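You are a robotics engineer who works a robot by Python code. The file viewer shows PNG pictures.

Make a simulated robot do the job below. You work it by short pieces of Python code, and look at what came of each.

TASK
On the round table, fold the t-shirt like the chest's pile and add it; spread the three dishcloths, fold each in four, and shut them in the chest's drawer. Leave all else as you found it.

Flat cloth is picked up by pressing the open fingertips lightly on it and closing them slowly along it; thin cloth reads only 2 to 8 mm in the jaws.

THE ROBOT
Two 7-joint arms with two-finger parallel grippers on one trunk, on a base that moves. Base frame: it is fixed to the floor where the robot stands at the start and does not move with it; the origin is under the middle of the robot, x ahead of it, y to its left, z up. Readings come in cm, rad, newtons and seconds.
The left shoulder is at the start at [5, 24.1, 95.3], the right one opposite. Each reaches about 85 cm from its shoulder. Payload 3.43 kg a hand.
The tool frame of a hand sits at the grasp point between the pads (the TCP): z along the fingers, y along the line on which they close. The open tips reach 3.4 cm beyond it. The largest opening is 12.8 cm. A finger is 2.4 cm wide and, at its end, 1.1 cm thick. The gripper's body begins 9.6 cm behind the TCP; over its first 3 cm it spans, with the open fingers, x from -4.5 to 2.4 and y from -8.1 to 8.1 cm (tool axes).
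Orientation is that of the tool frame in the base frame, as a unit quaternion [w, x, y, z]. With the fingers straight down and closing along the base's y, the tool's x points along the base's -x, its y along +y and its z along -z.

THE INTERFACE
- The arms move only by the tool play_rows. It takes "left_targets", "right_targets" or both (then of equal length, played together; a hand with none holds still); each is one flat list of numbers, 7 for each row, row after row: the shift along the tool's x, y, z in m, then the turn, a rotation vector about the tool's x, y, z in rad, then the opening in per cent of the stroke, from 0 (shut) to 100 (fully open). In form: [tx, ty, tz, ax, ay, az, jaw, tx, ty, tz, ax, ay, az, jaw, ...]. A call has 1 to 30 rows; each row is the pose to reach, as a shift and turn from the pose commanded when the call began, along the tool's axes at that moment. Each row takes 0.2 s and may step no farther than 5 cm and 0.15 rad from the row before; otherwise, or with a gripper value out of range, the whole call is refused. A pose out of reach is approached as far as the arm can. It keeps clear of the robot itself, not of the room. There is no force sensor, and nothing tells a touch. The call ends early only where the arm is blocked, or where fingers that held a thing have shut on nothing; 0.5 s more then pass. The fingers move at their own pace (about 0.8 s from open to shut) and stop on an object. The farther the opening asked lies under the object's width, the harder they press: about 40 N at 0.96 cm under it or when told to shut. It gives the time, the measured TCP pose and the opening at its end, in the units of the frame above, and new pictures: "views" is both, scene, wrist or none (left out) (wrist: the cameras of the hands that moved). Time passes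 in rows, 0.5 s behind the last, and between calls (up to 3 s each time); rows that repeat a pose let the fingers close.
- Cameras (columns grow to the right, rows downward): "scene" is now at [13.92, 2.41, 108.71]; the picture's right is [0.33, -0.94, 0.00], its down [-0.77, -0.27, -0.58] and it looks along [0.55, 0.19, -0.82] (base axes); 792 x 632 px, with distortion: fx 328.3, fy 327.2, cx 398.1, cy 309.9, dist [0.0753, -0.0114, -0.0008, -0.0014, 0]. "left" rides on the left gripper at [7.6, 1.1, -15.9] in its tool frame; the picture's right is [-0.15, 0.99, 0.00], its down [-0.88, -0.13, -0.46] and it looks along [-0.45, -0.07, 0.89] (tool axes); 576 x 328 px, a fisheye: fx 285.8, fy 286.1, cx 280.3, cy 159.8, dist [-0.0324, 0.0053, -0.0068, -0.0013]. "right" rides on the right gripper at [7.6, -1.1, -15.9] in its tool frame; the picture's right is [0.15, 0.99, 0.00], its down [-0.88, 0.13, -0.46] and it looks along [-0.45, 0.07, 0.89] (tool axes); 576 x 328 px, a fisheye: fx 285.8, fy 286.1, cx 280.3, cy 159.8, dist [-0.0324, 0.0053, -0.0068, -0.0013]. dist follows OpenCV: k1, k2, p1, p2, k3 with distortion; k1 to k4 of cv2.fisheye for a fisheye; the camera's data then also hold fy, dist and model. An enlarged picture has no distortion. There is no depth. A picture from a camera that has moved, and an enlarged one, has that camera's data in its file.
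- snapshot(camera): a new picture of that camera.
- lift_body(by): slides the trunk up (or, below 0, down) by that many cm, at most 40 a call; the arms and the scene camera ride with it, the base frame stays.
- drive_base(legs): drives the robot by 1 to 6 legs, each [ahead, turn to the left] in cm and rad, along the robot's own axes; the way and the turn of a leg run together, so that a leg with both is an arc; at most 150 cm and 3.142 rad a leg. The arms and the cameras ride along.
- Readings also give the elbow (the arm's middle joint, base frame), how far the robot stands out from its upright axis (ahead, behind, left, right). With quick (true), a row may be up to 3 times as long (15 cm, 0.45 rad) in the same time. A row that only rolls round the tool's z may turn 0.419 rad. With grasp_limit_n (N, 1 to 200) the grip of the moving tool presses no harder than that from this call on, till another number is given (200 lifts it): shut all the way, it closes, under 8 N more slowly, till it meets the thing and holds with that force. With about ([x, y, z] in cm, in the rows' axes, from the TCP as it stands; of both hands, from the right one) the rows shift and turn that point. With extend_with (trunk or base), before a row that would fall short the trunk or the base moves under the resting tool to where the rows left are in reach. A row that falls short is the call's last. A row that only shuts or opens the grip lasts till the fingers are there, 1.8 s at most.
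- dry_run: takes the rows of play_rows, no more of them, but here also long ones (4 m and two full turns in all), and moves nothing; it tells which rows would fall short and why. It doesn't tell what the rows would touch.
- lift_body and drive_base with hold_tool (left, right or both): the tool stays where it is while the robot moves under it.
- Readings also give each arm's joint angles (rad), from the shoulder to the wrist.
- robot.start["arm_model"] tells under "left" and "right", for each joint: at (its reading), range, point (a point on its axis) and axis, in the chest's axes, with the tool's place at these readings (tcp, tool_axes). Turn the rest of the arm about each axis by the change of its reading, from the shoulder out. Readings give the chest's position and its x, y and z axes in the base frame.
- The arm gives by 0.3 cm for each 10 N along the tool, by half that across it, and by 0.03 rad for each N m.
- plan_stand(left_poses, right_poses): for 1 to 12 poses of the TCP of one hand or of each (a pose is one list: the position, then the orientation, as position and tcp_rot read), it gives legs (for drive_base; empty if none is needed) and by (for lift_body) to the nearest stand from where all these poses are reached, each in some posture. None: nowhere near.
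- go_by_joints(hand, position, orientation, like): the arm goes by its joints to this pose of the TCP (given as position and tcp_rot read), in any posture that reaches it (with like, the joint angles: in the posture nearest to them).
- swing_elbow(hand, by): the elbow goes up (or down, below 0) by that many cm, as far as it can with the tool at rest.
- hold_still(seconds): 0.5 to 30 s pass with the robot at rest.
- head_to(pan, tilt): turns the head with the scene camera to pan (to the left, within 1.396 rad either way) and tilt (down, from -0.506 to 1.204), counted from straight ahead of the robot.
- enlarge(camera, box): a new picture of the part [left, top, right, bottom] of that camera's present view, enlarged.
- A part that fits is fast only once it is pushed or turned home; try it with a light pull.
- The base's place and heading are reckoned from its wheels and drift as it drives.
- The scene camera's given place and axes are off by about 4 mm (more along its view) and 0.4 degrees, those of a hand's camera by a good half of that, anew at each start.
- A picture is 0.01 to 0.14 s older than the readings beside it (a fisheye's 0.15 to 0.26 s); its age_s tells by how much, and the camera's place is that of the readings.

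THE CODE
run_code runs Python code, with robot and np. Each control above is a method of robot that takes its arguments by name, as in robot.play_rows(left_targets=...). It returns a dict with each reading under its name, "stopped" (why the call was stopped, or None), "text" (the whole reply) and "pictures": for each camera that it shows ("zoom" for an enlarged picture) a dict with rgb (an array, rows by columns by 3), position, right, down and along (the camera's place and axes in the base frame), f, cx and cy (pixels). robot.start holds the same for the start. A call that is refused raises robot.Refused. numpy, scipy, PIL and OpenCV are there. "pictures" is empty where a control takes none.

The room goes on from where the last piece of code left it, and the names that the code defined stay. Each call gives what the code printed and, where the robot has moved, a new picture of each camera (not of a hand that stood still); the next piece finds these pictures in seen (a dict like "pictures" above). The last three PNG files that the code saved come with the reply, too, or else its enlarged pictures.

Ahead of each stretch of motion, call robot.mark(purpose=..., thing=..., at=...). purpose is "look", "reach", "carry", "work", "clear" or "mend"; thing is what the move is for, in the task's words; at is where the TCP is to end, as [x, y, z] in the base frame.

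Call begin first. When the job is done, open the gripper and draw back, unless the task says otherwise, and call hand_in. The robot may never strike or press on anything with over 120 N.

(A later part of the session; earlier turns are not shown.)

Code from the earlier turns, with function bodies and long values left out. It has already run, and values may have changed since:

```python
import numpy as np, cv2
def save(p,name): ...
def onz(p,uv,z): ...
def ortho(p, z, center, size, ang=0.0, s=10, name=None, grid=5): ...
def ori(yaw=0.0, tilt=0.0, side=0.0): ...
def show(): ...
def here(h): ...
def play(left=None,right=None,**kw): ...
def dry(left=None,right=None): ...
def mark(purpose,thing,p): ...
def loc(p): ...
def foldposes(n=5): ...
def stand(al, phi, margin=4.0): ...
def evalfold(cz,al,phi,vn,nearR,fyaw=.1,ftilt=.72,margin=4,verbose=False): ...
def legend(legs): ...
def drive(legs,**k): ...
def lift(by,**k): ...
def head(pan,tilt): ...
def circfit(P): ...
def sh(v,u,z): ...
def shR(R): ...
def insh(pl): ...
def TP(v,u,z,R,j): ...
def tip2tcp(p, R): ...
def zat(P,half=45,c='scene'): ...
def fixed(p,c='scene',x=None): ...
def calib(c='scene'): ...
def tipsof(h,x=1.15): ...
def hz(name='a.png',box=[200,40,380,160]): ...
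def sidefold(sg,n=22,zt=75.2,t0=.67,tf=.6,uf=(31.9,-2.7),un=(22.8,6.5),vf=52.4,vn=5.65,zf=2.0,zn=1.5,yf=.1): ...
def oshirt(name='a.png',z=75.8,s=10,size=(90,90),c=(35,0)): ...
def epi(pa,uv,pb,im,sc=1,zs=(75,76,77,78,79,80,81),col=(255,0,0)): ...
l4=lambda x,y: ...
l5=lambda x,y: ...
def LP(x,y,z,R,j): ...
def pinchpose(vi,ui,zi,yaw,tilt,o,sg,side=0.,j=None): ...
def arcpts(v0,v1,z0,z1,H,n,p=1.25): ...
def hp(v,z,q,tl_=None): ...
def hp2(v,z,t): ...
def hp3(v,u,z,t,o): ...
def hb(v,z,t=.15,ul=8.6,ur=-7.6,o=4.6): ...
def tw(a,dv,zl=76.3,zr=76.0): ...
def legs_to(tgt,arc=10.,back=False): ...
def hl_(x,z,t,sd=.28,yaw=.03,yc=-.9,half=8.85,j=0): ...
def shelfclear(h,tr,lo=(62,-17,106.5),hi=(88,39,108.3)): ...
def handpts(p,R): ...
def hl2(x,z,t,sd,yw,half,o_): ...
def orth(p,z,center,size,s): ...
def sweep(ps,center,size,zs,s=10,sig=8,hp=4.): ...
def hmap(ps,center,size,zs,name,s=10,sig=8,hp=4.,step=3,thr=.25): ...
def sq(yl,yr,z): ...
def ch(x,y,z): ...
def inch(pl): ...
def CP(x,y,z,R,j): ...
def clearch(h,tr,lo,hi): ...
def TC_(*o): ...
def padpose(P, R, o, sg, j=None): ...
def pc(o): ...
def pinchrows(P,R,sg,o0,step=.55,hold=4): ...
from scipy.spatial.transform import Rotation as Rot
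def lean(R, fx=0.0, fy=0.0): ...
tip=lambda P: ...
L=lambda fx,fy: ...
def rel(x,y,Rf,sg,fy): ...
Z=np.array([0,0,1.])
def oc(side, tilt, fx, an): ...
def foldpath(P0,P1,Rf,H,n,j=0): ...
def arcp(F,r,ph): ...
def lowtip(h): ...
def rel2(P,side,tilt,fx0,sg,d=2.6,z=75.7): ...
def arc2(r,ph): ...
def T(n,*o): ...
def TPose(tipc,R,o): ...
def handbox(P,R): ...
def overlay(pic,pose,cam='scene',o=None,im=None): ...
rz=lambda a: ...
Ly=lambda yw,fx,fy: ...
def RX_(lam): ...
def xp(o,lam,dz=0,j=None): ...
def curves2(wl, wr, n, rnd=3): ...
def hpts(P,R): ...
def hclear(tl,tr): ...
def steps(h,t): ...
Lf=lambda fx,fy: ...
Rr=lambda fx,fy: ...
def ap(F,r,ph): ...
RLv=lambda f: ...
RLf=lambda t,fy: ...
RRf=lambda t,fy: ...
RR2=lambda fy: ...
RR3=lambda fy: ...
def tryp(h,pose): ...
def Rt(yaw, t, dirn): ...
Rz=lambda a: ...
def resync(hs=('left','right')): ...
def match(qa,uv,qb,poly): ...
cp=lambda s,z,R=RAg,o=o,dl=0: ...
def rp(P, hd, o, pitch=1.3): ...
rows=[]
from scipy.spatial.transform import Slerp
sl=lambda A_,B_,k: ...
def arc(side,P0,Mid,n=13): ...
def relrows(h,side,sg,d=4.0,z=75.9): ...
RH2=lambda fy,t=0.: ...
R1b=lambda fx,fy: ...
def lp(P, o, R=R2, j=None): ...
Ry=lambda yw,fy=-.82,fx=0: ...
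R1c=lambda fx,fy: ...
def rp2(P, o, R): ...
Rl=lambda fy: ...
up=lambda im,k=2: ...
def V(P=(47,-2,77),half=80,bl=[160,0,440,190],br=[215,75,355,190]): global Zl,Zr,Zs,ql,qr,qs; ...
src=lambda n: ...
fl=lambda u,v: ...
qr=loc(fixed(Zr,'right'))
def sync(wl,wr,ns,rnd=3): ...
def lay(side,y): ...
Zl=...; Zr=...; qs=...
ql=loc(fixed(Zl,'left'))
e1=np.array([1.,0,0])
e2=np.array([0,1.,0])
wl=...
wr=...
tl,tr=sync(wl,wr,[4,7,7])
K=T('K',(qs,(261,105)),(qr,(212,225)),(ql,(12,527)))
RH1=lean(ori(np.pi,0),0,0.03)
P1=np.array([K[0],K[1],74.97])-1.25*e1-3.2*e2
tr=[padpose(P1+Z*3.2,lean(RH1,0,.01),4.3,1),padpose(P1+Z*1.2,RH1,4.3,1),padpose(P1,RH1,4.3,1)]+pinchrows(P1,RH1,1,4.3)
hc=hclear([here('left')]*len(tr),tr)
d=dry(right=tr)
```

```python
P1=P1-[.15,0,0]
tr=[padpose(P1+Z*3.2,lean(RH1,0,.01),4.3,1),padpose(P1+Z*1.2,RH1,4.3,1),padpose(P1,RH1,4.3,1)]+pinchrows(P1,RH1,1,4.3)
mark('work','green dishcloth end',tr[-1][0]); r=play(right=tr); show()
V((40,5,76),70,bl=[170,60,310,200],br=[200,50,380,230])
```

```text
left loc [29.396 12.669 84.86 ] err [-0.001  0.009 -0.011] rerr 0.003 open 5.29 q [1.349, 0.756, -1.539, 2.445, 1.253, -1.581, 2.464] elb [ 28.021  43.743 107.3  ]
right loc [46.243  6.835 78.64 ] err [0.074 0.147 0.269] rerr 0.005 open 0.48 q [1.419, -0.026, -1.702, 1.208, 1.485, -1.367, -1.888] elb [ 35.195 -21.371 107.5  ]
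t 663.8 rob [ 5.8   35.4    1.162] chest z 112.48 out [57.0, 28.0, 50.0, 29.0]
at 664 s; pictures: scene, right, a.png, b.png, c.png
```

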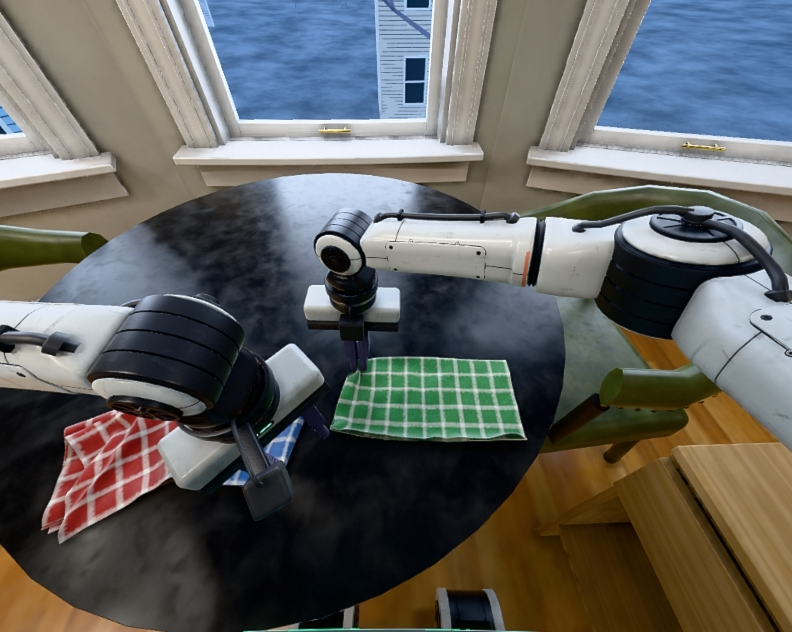

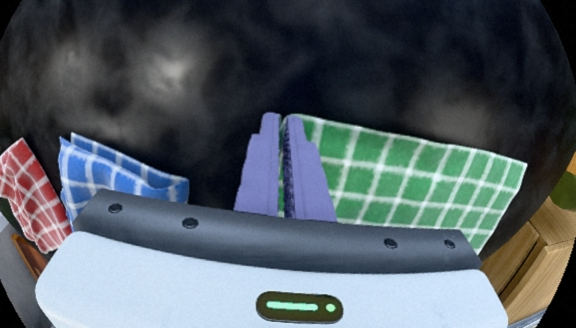

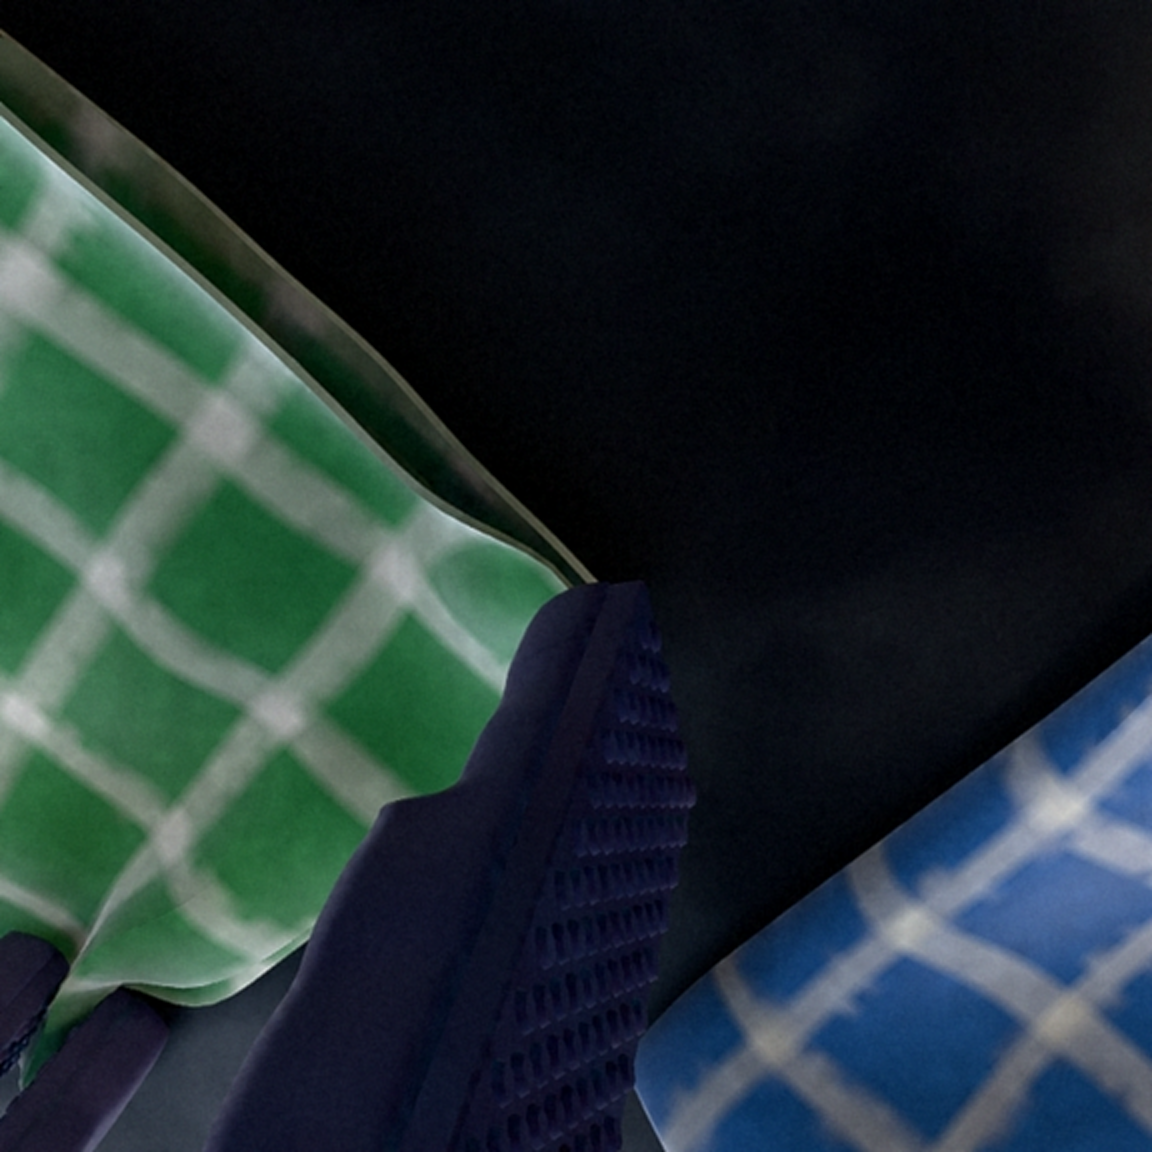

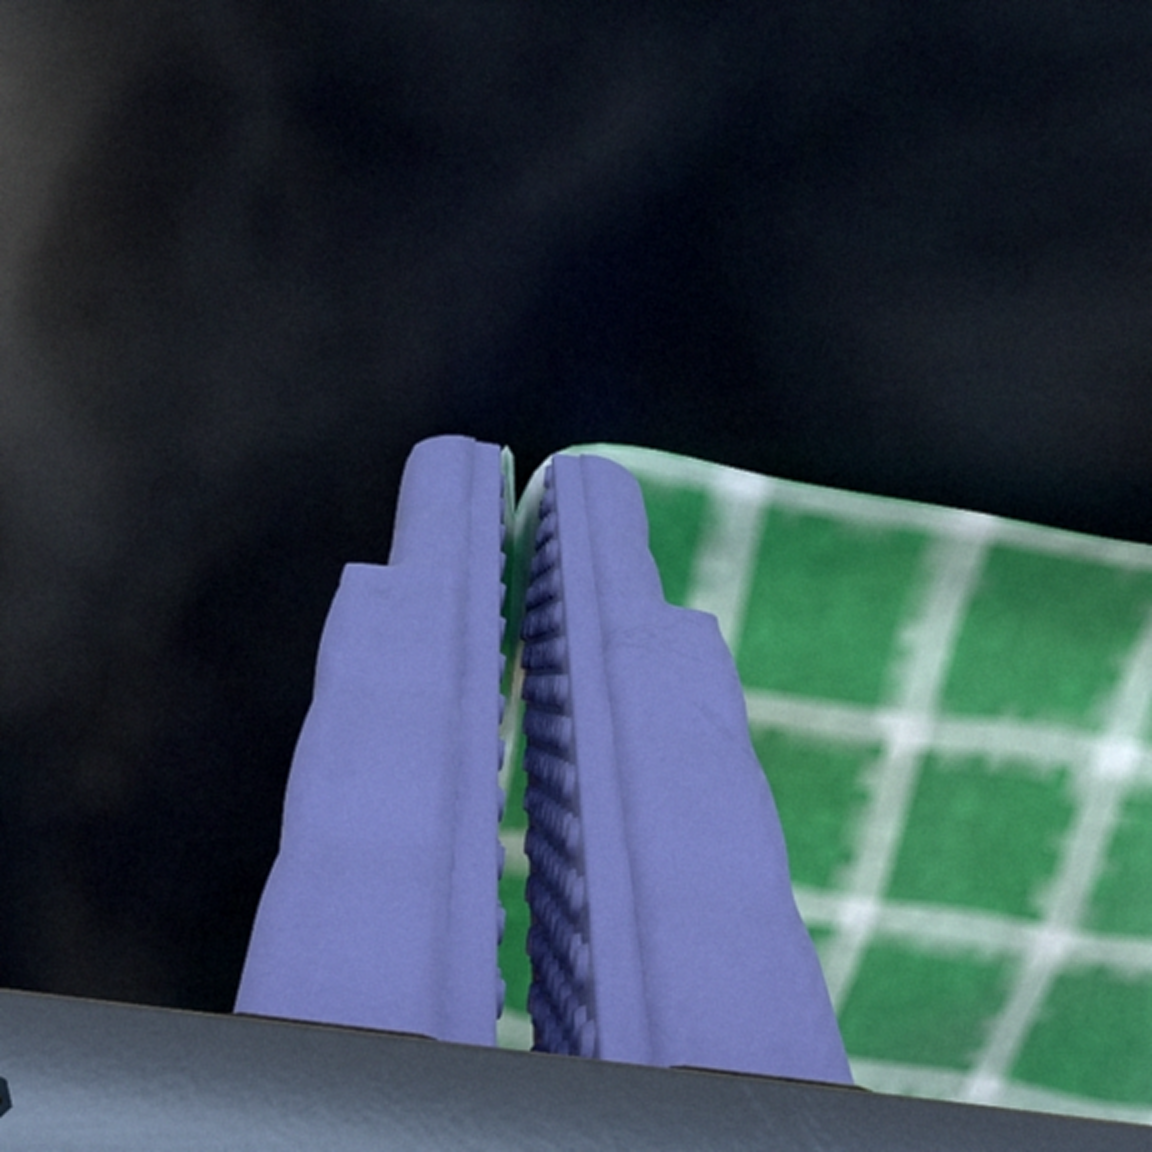

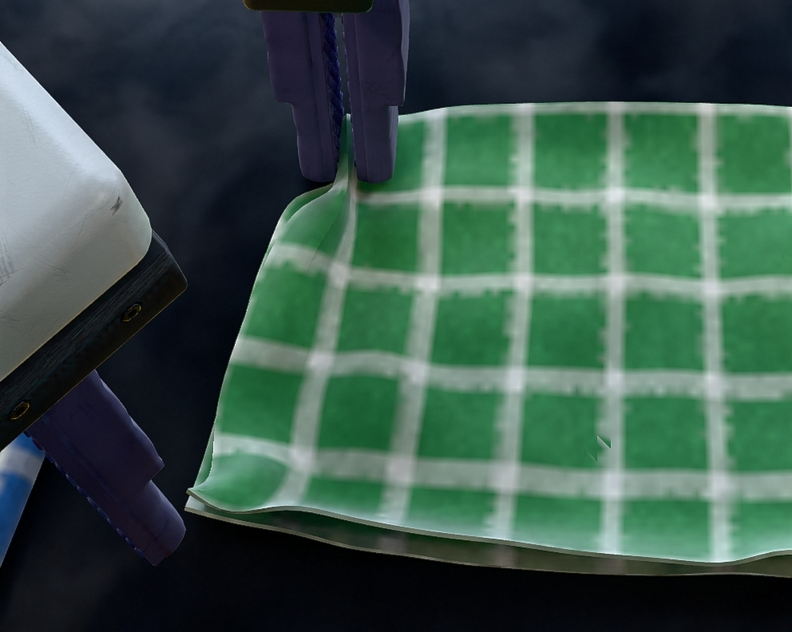

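```python
Cl=onz(qs,(186,509),76.0); Ct=onz(qs,(188,490),76.4); print(Cl,Ct,onz(qs,(216,420),75.4),onz(qs,(350,548),75.5))
tK=tip(here('right')); print(tK)
for yw in (.785,.6):
    Rd=ori(yw,0); Pi=np.array([Cl[0],Cl[1],74.97])-Rd[:,1]*3.5
    pl_=[padpose(Pi,Rd,5,-1),padpose(Pi,Rd,.4,-1)]
    for fx,fy in ((-.3,0),(-.3,.3),(-.4,.1),(-.4,.3),(-.45,.45),(-.5,.3)):
        pr_=TPose(tK+[0.3,0,1.3],R1c(fx,fy),0)
        d=robot.dry_run(right_targets=rows('right',[pr_])) if False else dry(right=[pr_])
        print(yw,fx,fy,hclear(pl_,[pr_]*2))
```

```text
[34.47 10.36 76.  ] [34.833 10.297 76.4  ] [37.248  9.995 75.4  ] [33.636  5.896 75.5  ]
[46.169  6.79  74.973]
every row is in reach
0.785 -0.3 0 [0.3, 0.9]
every row is in reach
0.785 -0.3 0.3 [1.5, 1.1]
every row is in reach
0.785 -0.4 0.1 [2.0, 0.2]
every row is in reach
0.785 -0.4 0.3 [2.2, 0.2]
every row is in reach
0.785 -0.45 0.45 [2.8, 1.5]
every row is in reach
0.785 -0.5 0.3 [3.3, 1.3]
every row is in reach
0.6 -0.3 0 [1.6, 0.6]
every row is in reach
0.6 -0.3 0.3 [1.0, 1.0]
every row is in reach
0.6 -0.4 0.1 [2.2, 1.2]
every row is in reach
0.6 -0.4 0.3 [2.4, 1.2]
every row is in reach
0.6 -0.45 0.45 [3.5, 1.7]
every row is in reach
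0.6 -0.5 0.3 [3.8, 2.4]
at 664 s; pictures: scene
```

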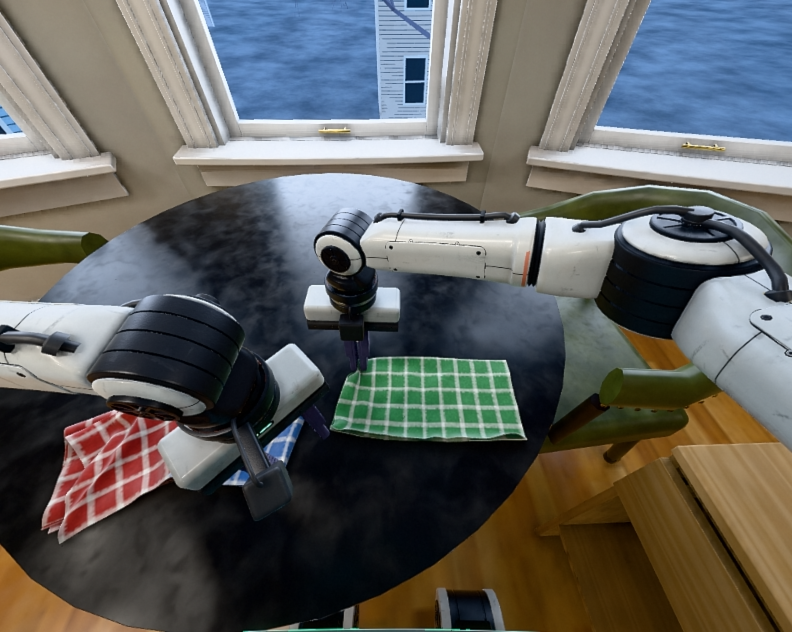

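```python
for yw,tl_ in ((.785,0),(.65,0),(.65,-.06)):
    Rd=ori(yw,tl_); Pi=np.array([Cl[0],Cl[1],74.97])-Rd[:,1]*3.3
    pl_=[padpose(Pi+Z*2,Rd,5,-1),padpose(Pi,Rd,5,-1),padpose(Pi,Rd,2.5,-1),padpose(Pi,Rd,.4,-1)]
    for fx,fy in ((-.5,.3),(-.55,.4),(-.6,.3),(-.6,.45)):
        pr_=TPose(tK+[0.5,0,1.2],R1c(fx,fy),0)
        print(yw,tl_,fx,fy,hclear(pl_,[pr_]*4), Rd[:,2].round(2))
for fx,fy in ((-.55,.4),(-.6,.3),(-.6,.45)): dry(right=[TPose(tK+[0.5,0,1.2],R1c(fx,fy),0)])
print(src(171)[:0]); print(hpts(np.zeros(3),np.eye(3)).shape, hpts(np.zeros(3),np.eye(3)).min(0),hpts(np.zeros(3),np.eye(3)).max(0))
```

```text
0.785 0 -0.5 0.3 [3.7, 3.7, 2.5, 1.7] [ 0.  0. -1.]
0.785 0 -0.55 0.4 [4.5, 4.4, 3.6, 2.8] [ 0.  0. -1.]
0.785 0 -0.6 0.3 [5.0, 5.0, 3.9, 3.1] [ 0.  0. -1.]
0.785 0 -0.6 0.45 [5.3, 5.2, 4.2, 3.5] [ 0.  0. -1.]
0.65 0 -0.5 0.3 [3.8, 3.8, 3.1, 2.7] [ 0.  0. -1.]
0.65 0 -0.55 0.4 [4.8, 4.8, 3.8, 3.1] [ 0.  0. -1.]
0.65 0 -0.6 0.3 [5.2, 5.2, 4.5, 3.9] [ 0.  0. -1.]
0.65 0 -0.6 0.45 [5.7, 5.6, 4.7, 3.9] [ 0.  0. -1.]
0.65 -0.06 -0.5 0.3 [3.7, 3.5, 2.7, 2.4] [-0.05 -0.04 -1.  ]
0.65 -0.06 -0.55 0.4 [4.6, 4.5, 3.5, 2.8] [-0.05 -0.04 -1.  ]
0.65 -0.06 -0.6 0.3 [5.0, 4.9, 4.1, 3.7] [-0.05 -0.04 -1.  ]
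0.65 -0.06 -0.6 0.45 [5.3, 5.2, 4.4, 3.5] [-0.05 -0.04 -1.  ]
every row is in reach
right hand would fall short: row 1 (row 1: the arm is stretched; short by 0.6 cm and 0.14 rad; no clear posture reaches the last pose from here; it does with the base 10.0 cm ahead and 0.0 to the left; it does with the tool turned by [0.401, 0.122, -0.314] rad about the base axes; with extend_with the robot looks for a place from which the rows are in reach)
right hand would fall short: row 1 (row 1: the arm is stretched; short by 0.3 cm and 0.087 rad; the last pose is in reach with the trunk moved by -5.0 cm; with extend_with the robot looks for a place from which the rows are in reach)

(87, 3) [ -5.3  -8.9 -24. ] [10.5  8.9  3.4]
at 664 s; pictures: scene
```

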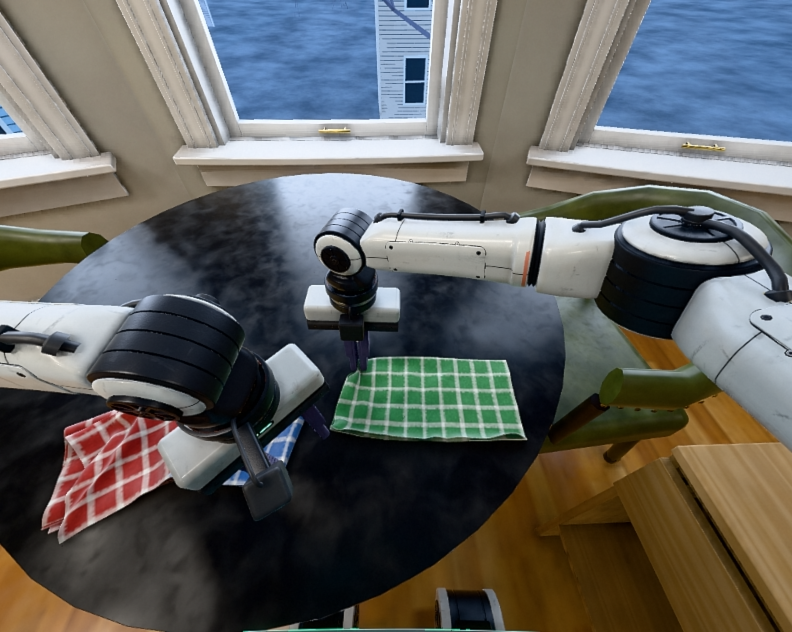

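```python
Rd=ori(.62,0); Pi=np.array([Cl[0],Cl[1],74.97])-Rd[:,1]*3.2+Rd[:,0]*(-.3)
wr=[here('right'),TPose(tK+[0.1,0,.7],R1c(-.22,.18),0),TPose(tK+[0.3,0,1.3],R1c(-.52,.4),0)]
wl=[here('left'),TPose((31.5,11.5,81),lean(ori(.72,0),.08,-.03),5.2),padpose(Pi+Z*3.5,Rd,5.0,-1)]
tl,tr=sync(wl,wr,[3,4])
hc=hclear(tl,tr); print(steps('left',tl),steps('right',tr),hc); d=dry(left=tl,right=tr)
if 'every row' in d['text'] and min(hc)>2.5:
    mark('reach','green dishcloth end',tl[-1][0]); r=play(left=tl,right=tr); show()
    V((39,8,76),55,bl=[200,40,380,220],br=[200,80,380,260])
```

```text
(np.float64(1.23), 0.033) (np.float64(0.38), 0.093) [4.1, 4.3, 4.6, 4.7, 4.6, 4.3, 4.3]
every row is in reach
left loc [35.107  9.977 81.88 ] err [-0.015  0.012  0.01 ] rerr 0.001 open 4.99 q [1.337, 0.593, -1.562, 2.082, 1.342, -1.56, 2.108] elb [ 30.755  39.696 106.3  ]
right loc [48.142  5.598 79.09 ] err [0.028 0.072 0.123] rerr 0.011 open 0.48 q [1.274, -0.157, -1.408, 0.403, 1.881, -1.623, -2.613] elb [ 33.709 -17.437 103.9  ]
t 665.8 rob [ 5.8   35.4    1.162] chest z 112.49 out [66.0, 28.0, 45.0, 30.0]
at 666 s; pictures: scene, right, left, a.png, b.png, c.png
```

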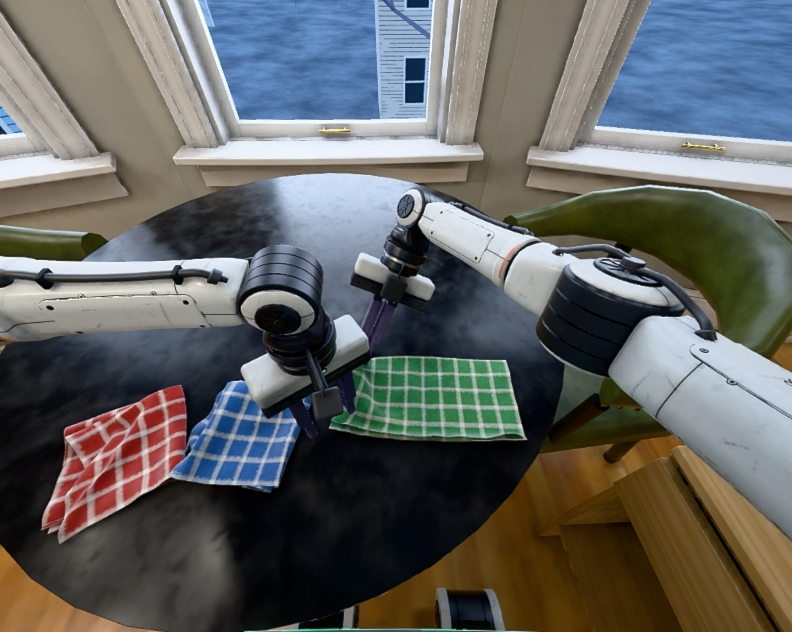

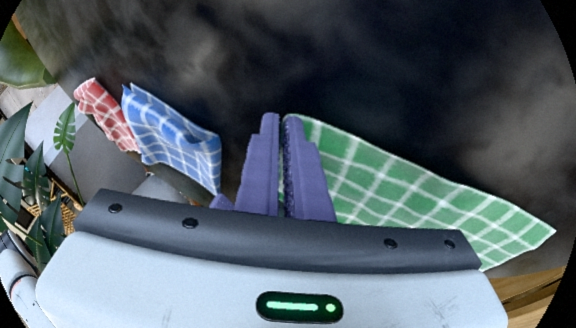

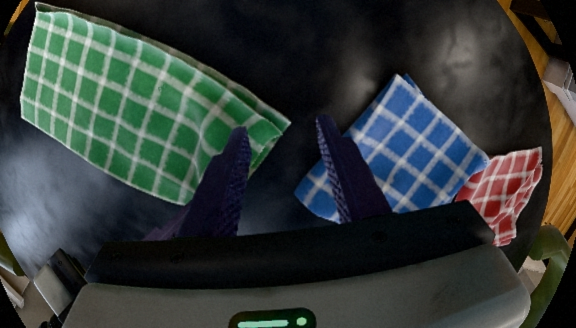

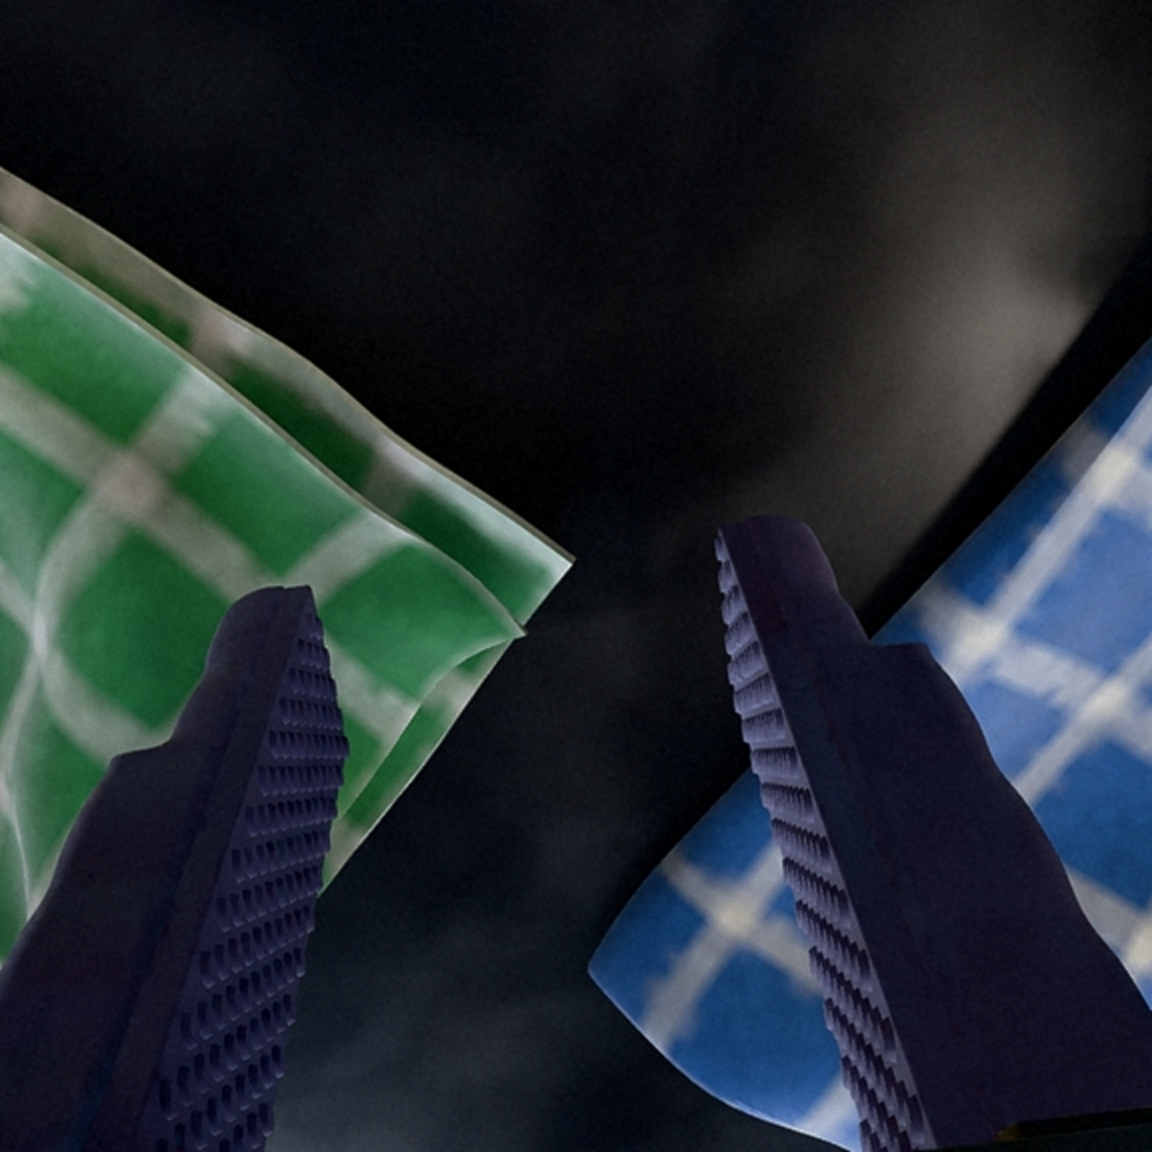

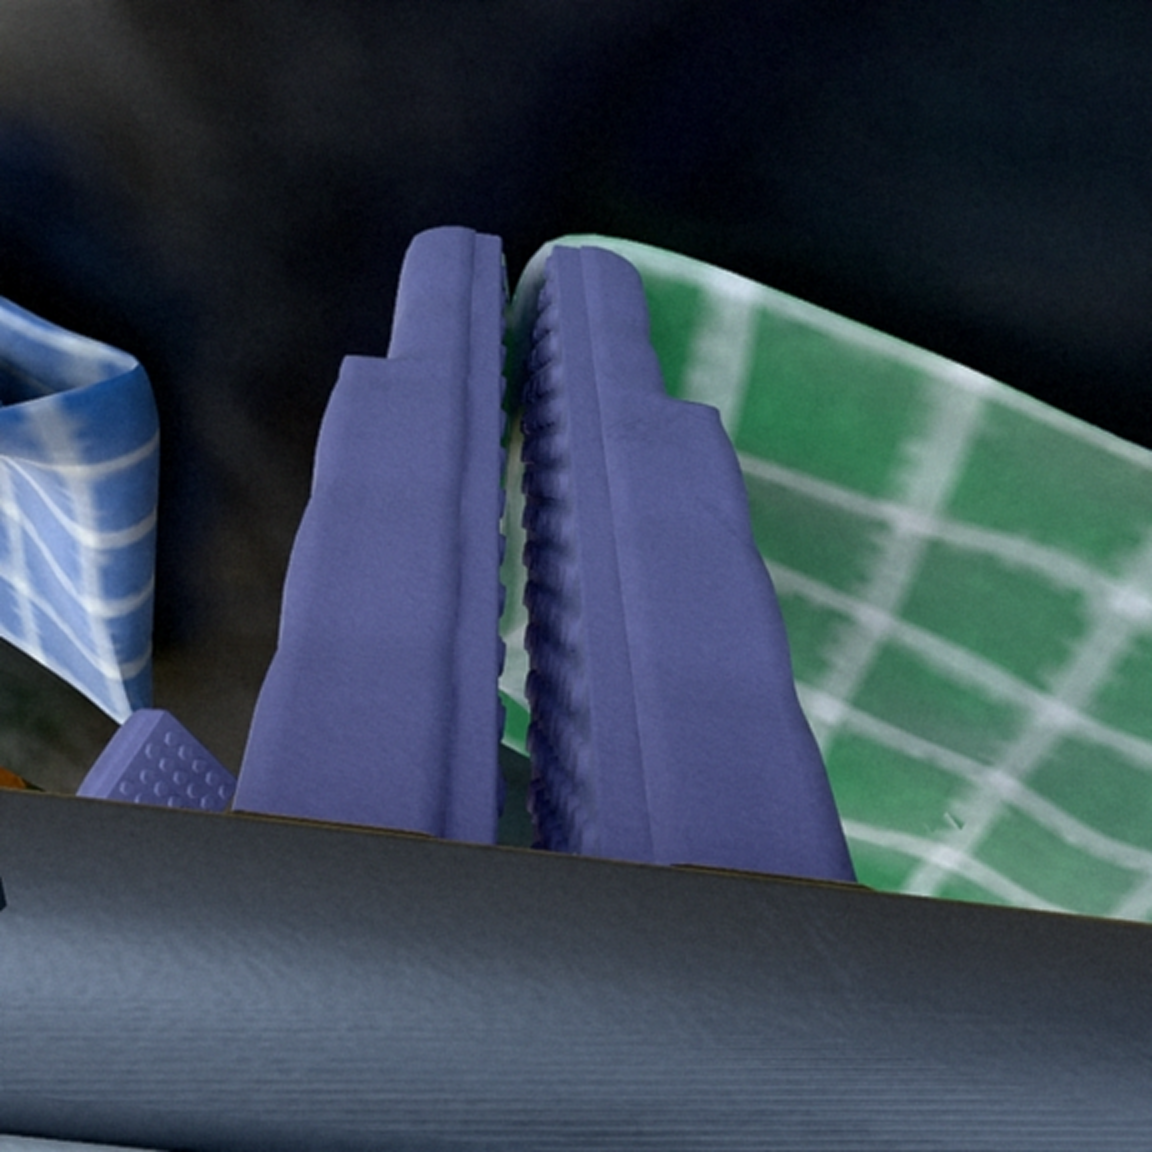

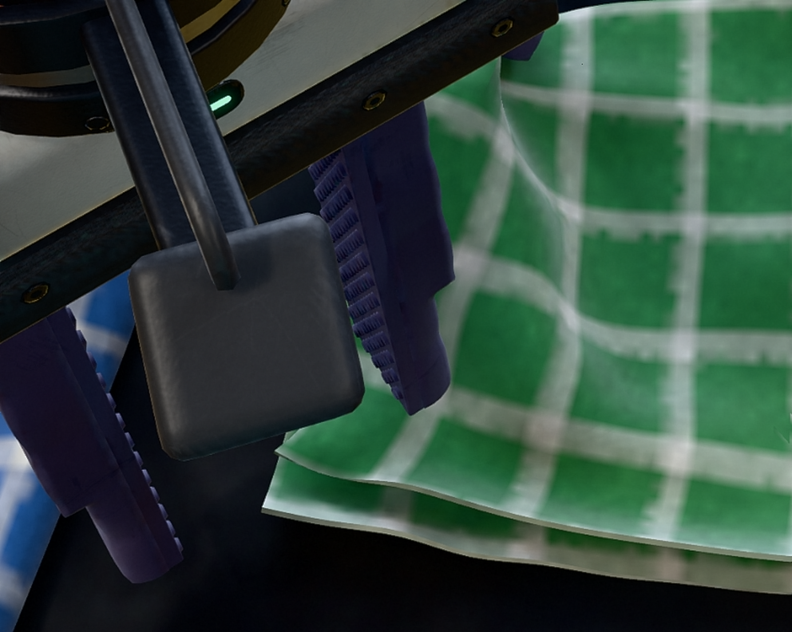

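```python
T('low',(qs,(262,512)),(ql,(287.5,280))); T('top',(qs,(276,451)),(ql,(263.5,316.5)))
Cl=onz(ql,(287.5,280),75.7); Ct=onz(ql,(263.5,316.5),76.4); print(Cl,Ct)
Rd=lean(ori(.62,0),0,0); Pi=np.array([Cl[0],Cl[1],74.92])-Rd[:,1]*4.1-Rd[:,0]*.35
Rd=Rd@Rot.from_rotvec([0.02,0,0]).as_matrix()
tl=[padpose(Pi+Z*1.6,Rd,5.3,-1),padpose(Pi+Z*.4,Rd,5.3,-1),padpose(Pi,Rd,5.3,-1)]+pinchrows(Pi,Rd,-1,5.3)
P_,R_,j_=tl[2]; print('outer/inner pad z',(P_+R_@[0,2.65,3.4]).round(2),(P_+R_@[0,-2.65,3.4]).round(2))
hc=hclear(tl,[here('right')]*len(tl)); print(steps('left',tl),hc); d=dry(left=tl)
save(up(overlay(Zl,tl[2],'left')),'a.png')
```

```text
low [34.09 10.19 77.28] [0.0, 0.0]
top [34.68  9.75 78.97] [0.02, 0.02]
[34.557 10.501 75.7  ] [35.591 10.268 76.4  ]
outer/inner pad z [34.15 11.68 74.81] [37.22  7.37 74.92]
(np.float64(2.11), 0.02) [3.8, 3.8, 3.8, 3.5, 3.3, 3.1, 3.0, 2.8, 2.6, 2.4, 2.3, 2.2, 2.1, 2.1, 2.1]
every row is in reach
at 666 s; pictures: scene, a.png
```

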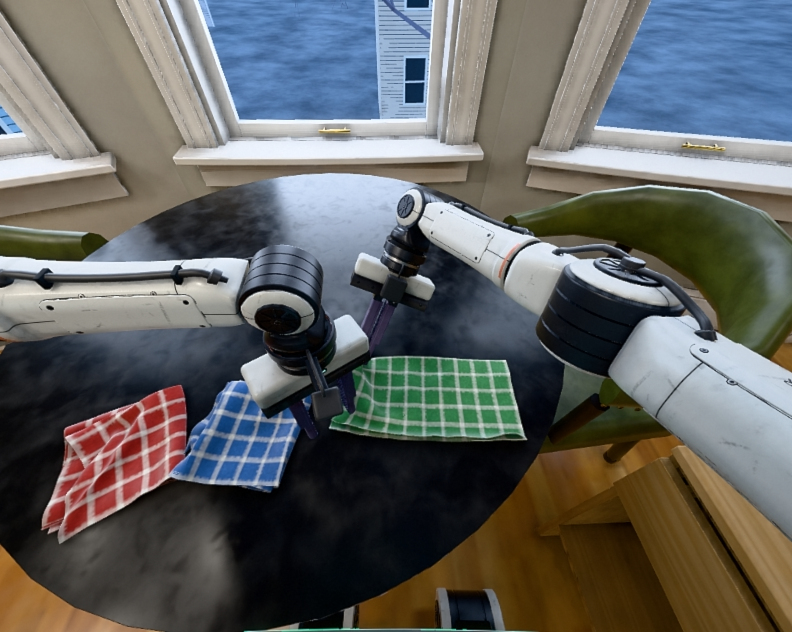

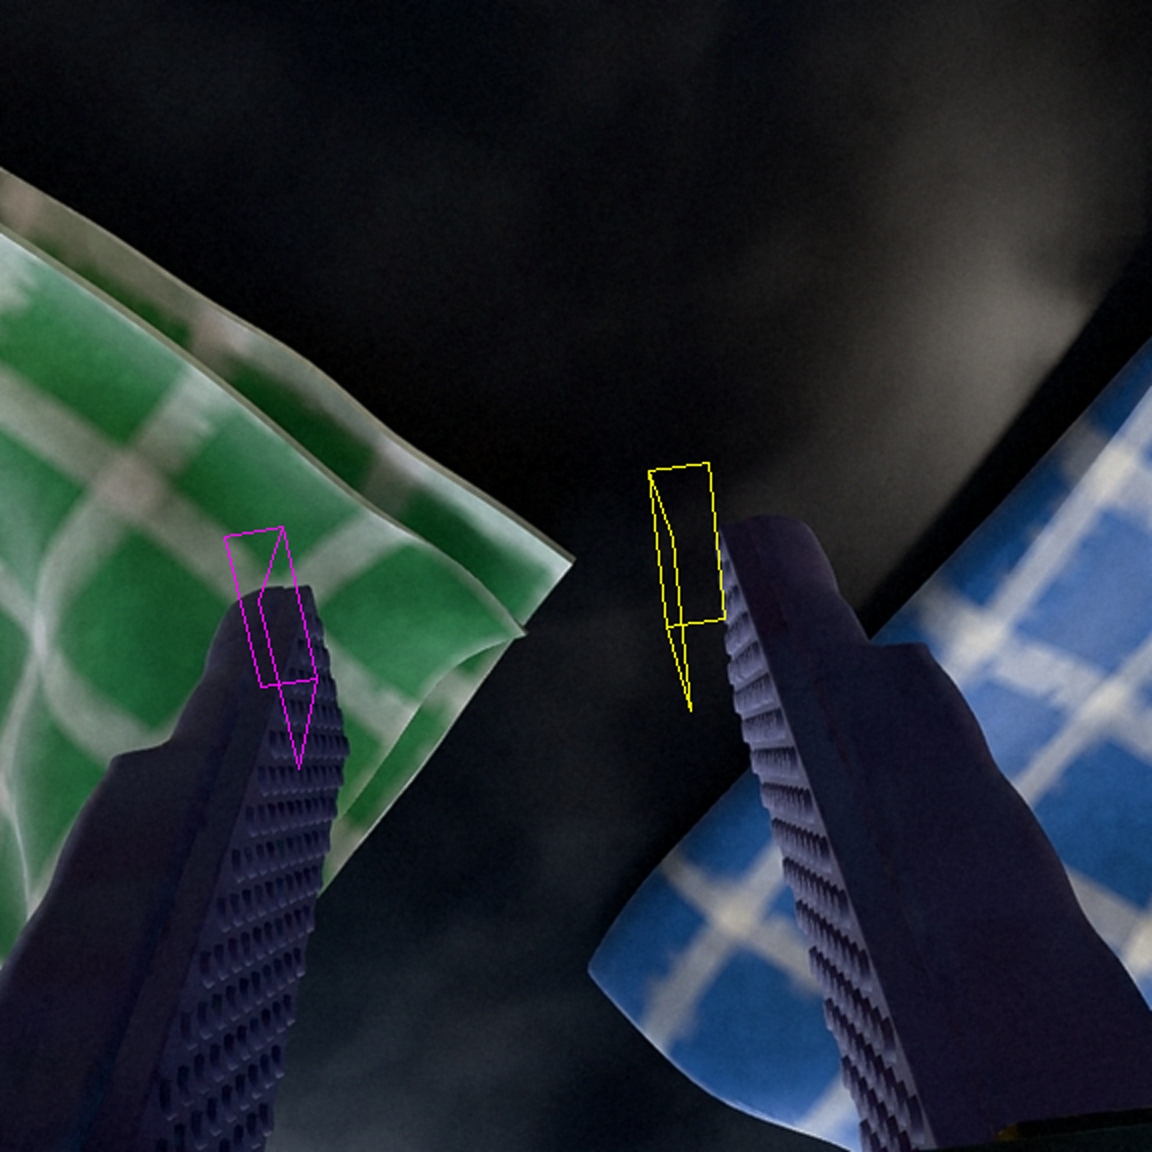

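```python
Rd=ori(.54,0); Pi=np.array([Cl[0],Cl[1],74.96])-Rd[:,1]*3.9-Rd[:,0]*.5
Rd=Rd@Rot.from_rotvec([0.02,0,0]).as_matrix()
tl=[padpose(Pi+Z*1.6,Rd,5.1,-1),padpose(Pi+Z*.4,Rd,5.1,-1),padpose(Pi,Rd,5.1,-1)]+pinchrows(Pi,Rd,-1,5.1)
hc=hclear(tl,[here('right')]*len(tl)); print(Pi,steps('left',tl),hc); d=dry(left=tl)
if 'every row' in d['text'] and min(hc)>=2.25:
    mark('work','green dishcloth end',tl[-1][0]); r=play(left=tl); show()
    V((39,8,76),55,bl=[220,60,350,190],br=[200,80,380,260])
```

```text
[36.991  7.413 74.96 ] (np.float64(2.05), 0.082) [3.9, 3.9, 3.9, 3.7, 3.5, 3.4, 3.3, 3.1, 3.0, 3.0, 2.9, 2.8, 2.8, 2.8]
every row is in reach
left loc [36.907  7.608 78.62 ] err [0.002 0.05  0.263] rerr 0.006 open 0.39 q [1.278, 0.518, -1.592, 1.965, 1.264, -1.494, 1.995] elb [ 31.406  37.69  104.4  ]
right loc [48.133  5.594 79.09 ] err [0.019 0.068 0.123] rerr 0.009 open 0.48 q [1.274, -0.157, -1.408, 0.405, 1.88, -1.623, -2.609] elb [ 33.709 -17.437 103.9  ]
t 668.6 rob [ 5.8   35.4    1.162] chest z 112.49 out [66.0, 28.0, 43.0, 30.0]
at 669 s; pictures: scene, left, a.png, b.png, c.png
```

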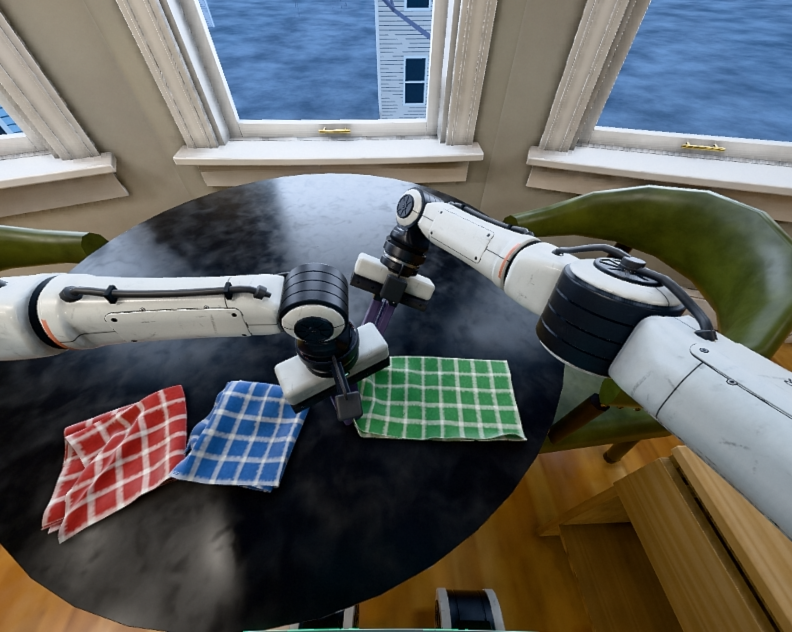

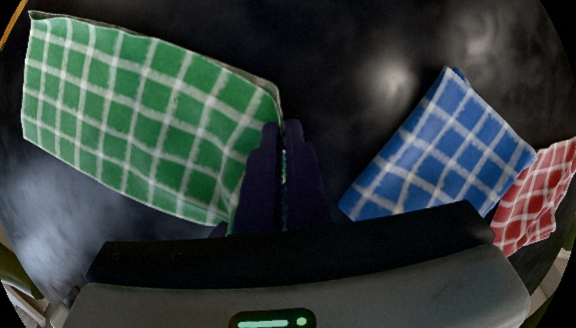

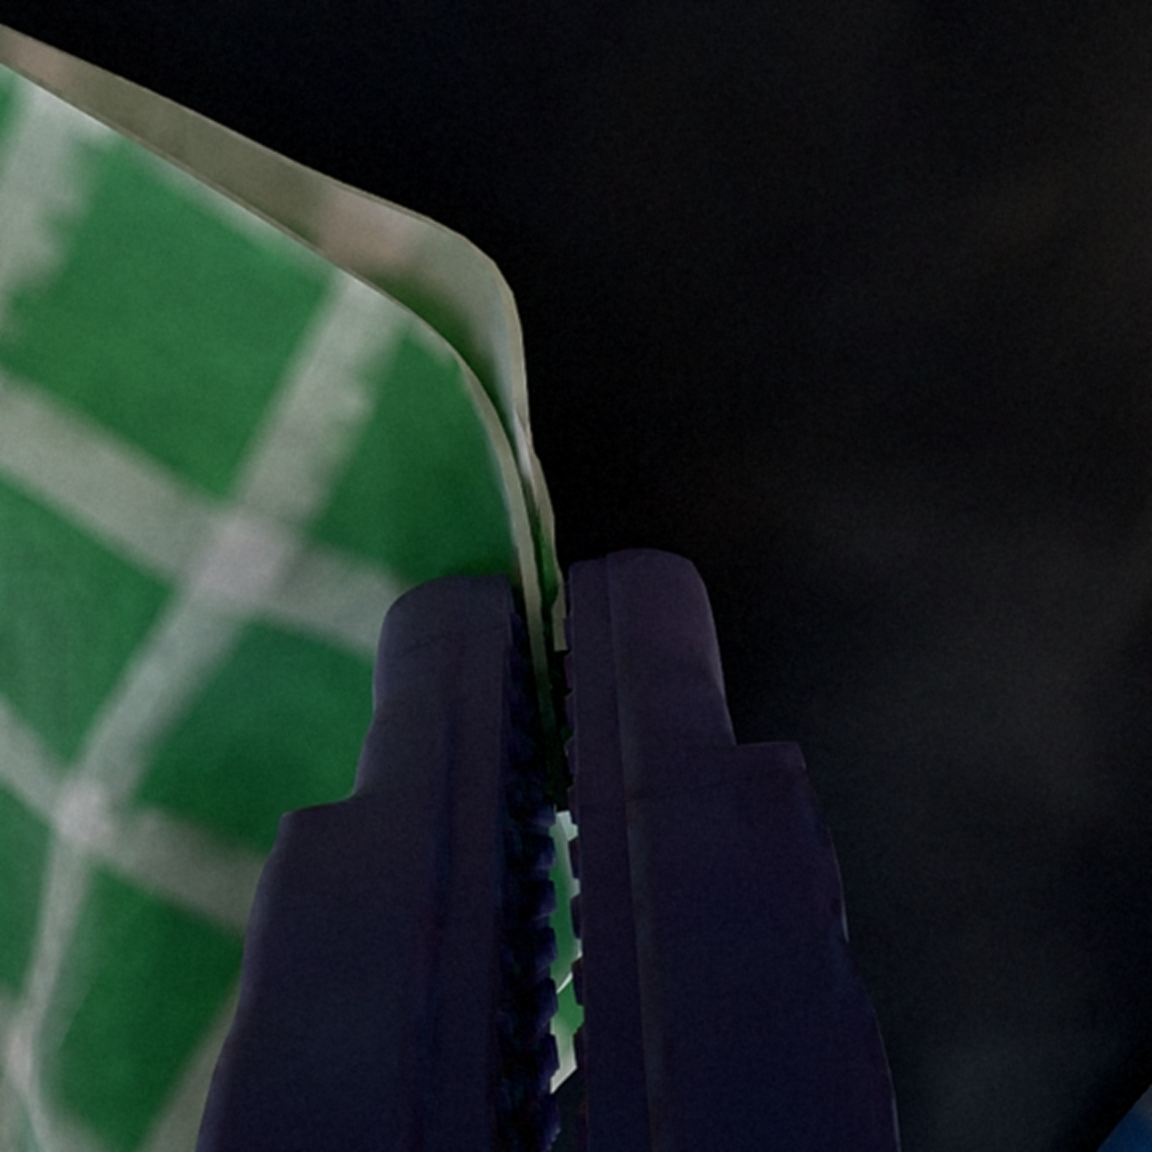

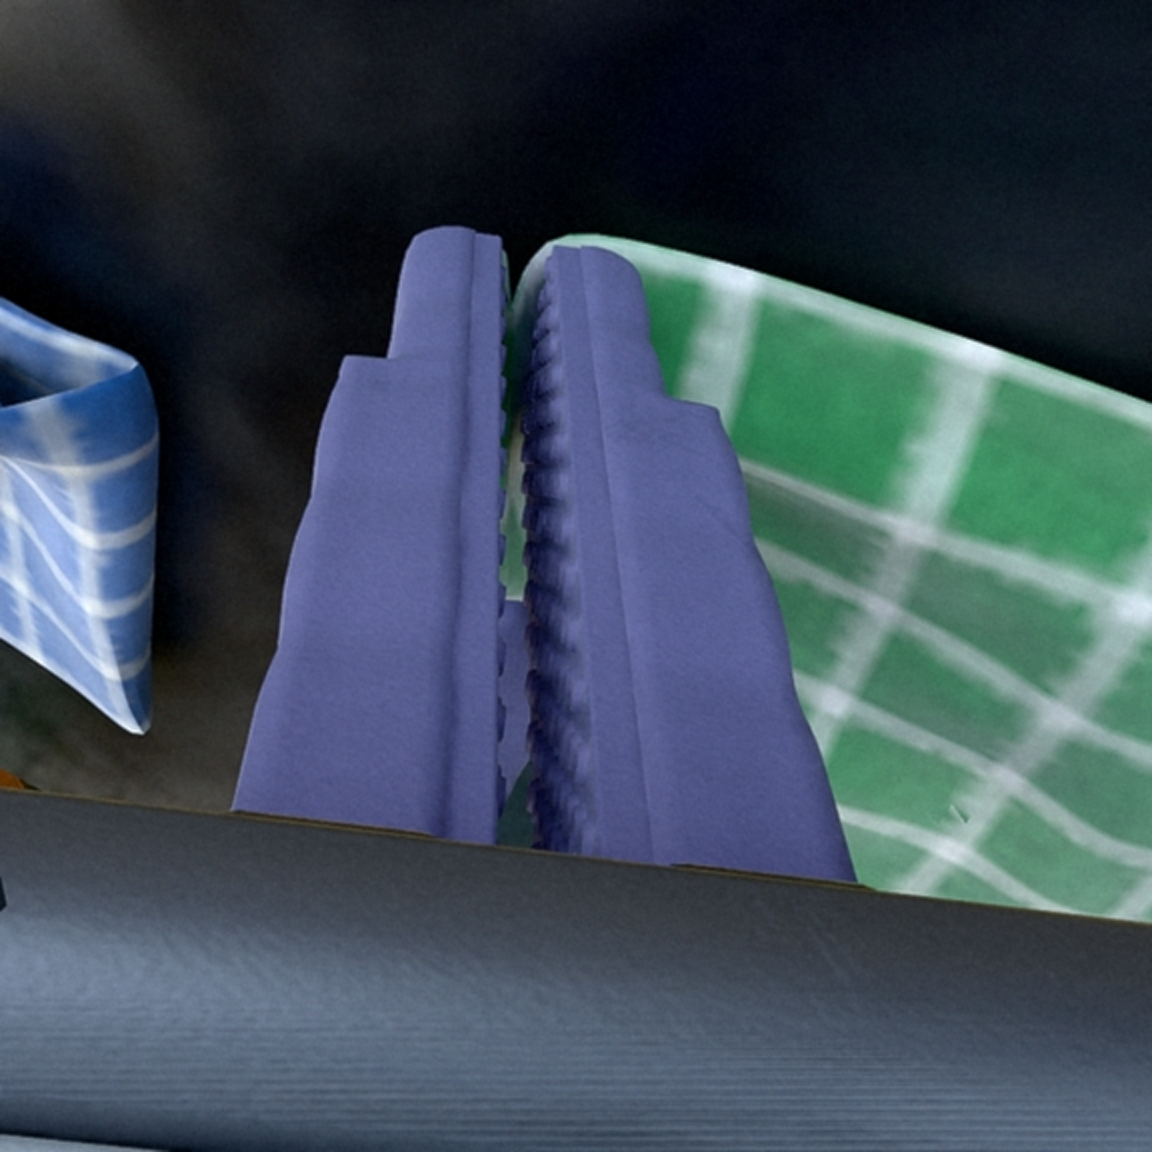

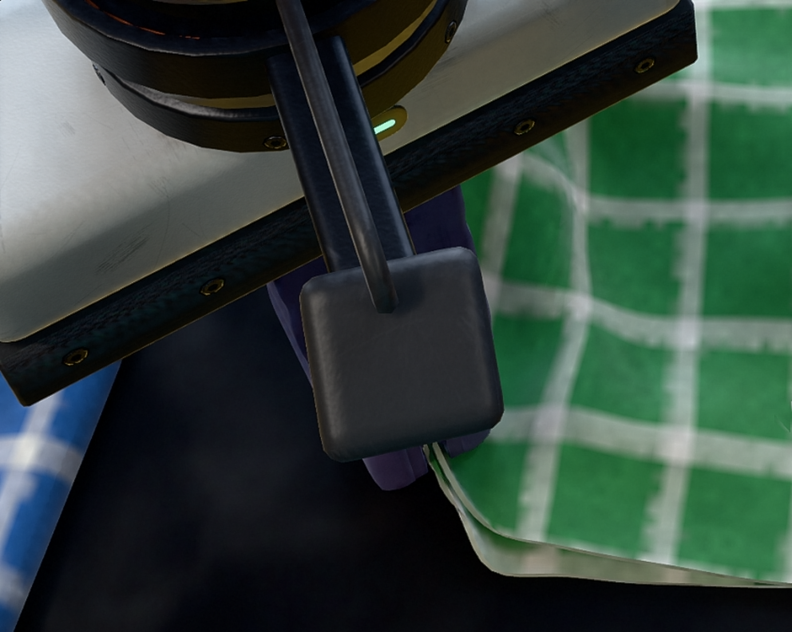

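```python
Zs=zat((40,-5,76),130); qs=loc(fixed(Zs,'scene')); ortho(qs,75.3,(40,-5),(40,26),0,22,'o.png',5)
a0,b0=tip(here('left')),tip(here('right')); print(a0,b0)
def arc2(aE,bE,RLs,RRs,n=14):
    ks=np.linspace(0,1,n+1)[1:]; ks=0.6*ks+0.4*(1-np.cos(np.pi*ks))/2; out=[]
    for p0,pE,Rs in ((a0,np.array(aE),RLs),(b0,np.array(bE),RRs)):
        C=(p0+pE)/2; r=(p0[1]-pE[1])/2; rows=[]
        S=Slerp([k for k,_ in Rs],Rot.from_matrix([R for _,R in Rs]))
        for k in ks:
            th=np.pi*k; rr=r*np.interp(k,[0,.15,.5,.8,1],[1,.96,.97,1.0,1.0])
            z0=max(p0[2],75.3)*(1-k)+pE[2]*k-0.55*np.sin(th)*((p0[2]+pE[2])/2-75.3)/.55
            rows.append(TPose((p0[0]+(pE[0]-p0[0])*k,C[1]+rr*np.cos(th),z0+rr*np.sin(th)),S(k).as_matrix(),0))
        out.append(rows)
    return out
RLs=[(0,here('left')[1]),(.25,Ry(.25,-.15,.2)),(.5,Ry(0,-.25,.3)),(1,Ry(-.25,-.35,.2))]
RRs=[(0,here('right')[1]),(.25,R1c(-.35,.3)),(.5,R1c(-.2,.25)),(1,R1c(-.2,.35))]
tl,tr=arc2((36.1,-16.4,76.5),(46.1,-15.4,76.5),RLs,RRs)
hc=hclear(tl,tr); print(steps('left',tl),steps('right',tr),hc); d=dry(left=tl,right=tr)
print([round(float(np.linalg.norm(tip(a)-tip(b))),1) for a,b in zip(tl,tr)]); print(np.array([np.r_[tip(a),tip(b)] for a,b in zip(tl,tr)]).round(1))
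```

```text
[36.94   7.499 74.958] [46.469  6.79  76.273]
(np.float64(3.11), 0.111) (np.float64(3.01), 0.059) [2.8, 3.2, 4.0, 5.0, 5.8, 6.2, 6.1, 5.9, 5.8, 5.7, 5.6, 5.5, 5.5, 5.4]
every row is in reach
[9.6, 9.6, 9.6, 9.7, 9.7, 9.8, 9.8, 9.9, 9.9, 9.9, 10.0, 10.0, 10.0, 10.0]
[[ 36.9   7.2  77.1  46.5   6.5  77.8]
 [ 36.9   6.5  79.1  46.4   5.9  79.5]
 [ 36.8   5.4  81.2  46.4   4.8  81.2]
 [ 36.7   3.8  83.3  46.4   3.3  83. ]
 [ 36.7   1.5  85.2  46.3   1.2  84.6]
 [ 36.6  -1.3  86.5  46.3  -1.4  85.7]
 [ 36.5  -4.5  87.1  46.3  -4.3  86.1]
 [ 36.4  -7.6  86.8  46.3  -7.2  85.8]
 [ 36.4 -10.5  85.8  46.2 -10.   84.9]
 [ 36.3 -12.9  84.2  46.2 -12.2  83.4]
 [ 36.2 -14.7  82.2  46.2 -13.8  81.6]
 [ 36.2 -15.7  80.1  46.1 -14.8  79.7]
 [ 36.1 -16.3  78.2  46.1 -15.3  78. ]
 [ 36.1 -16.4  76.5  46.1 -15.4  76.5]]
at 669 s; pictures: scene, o.png
```

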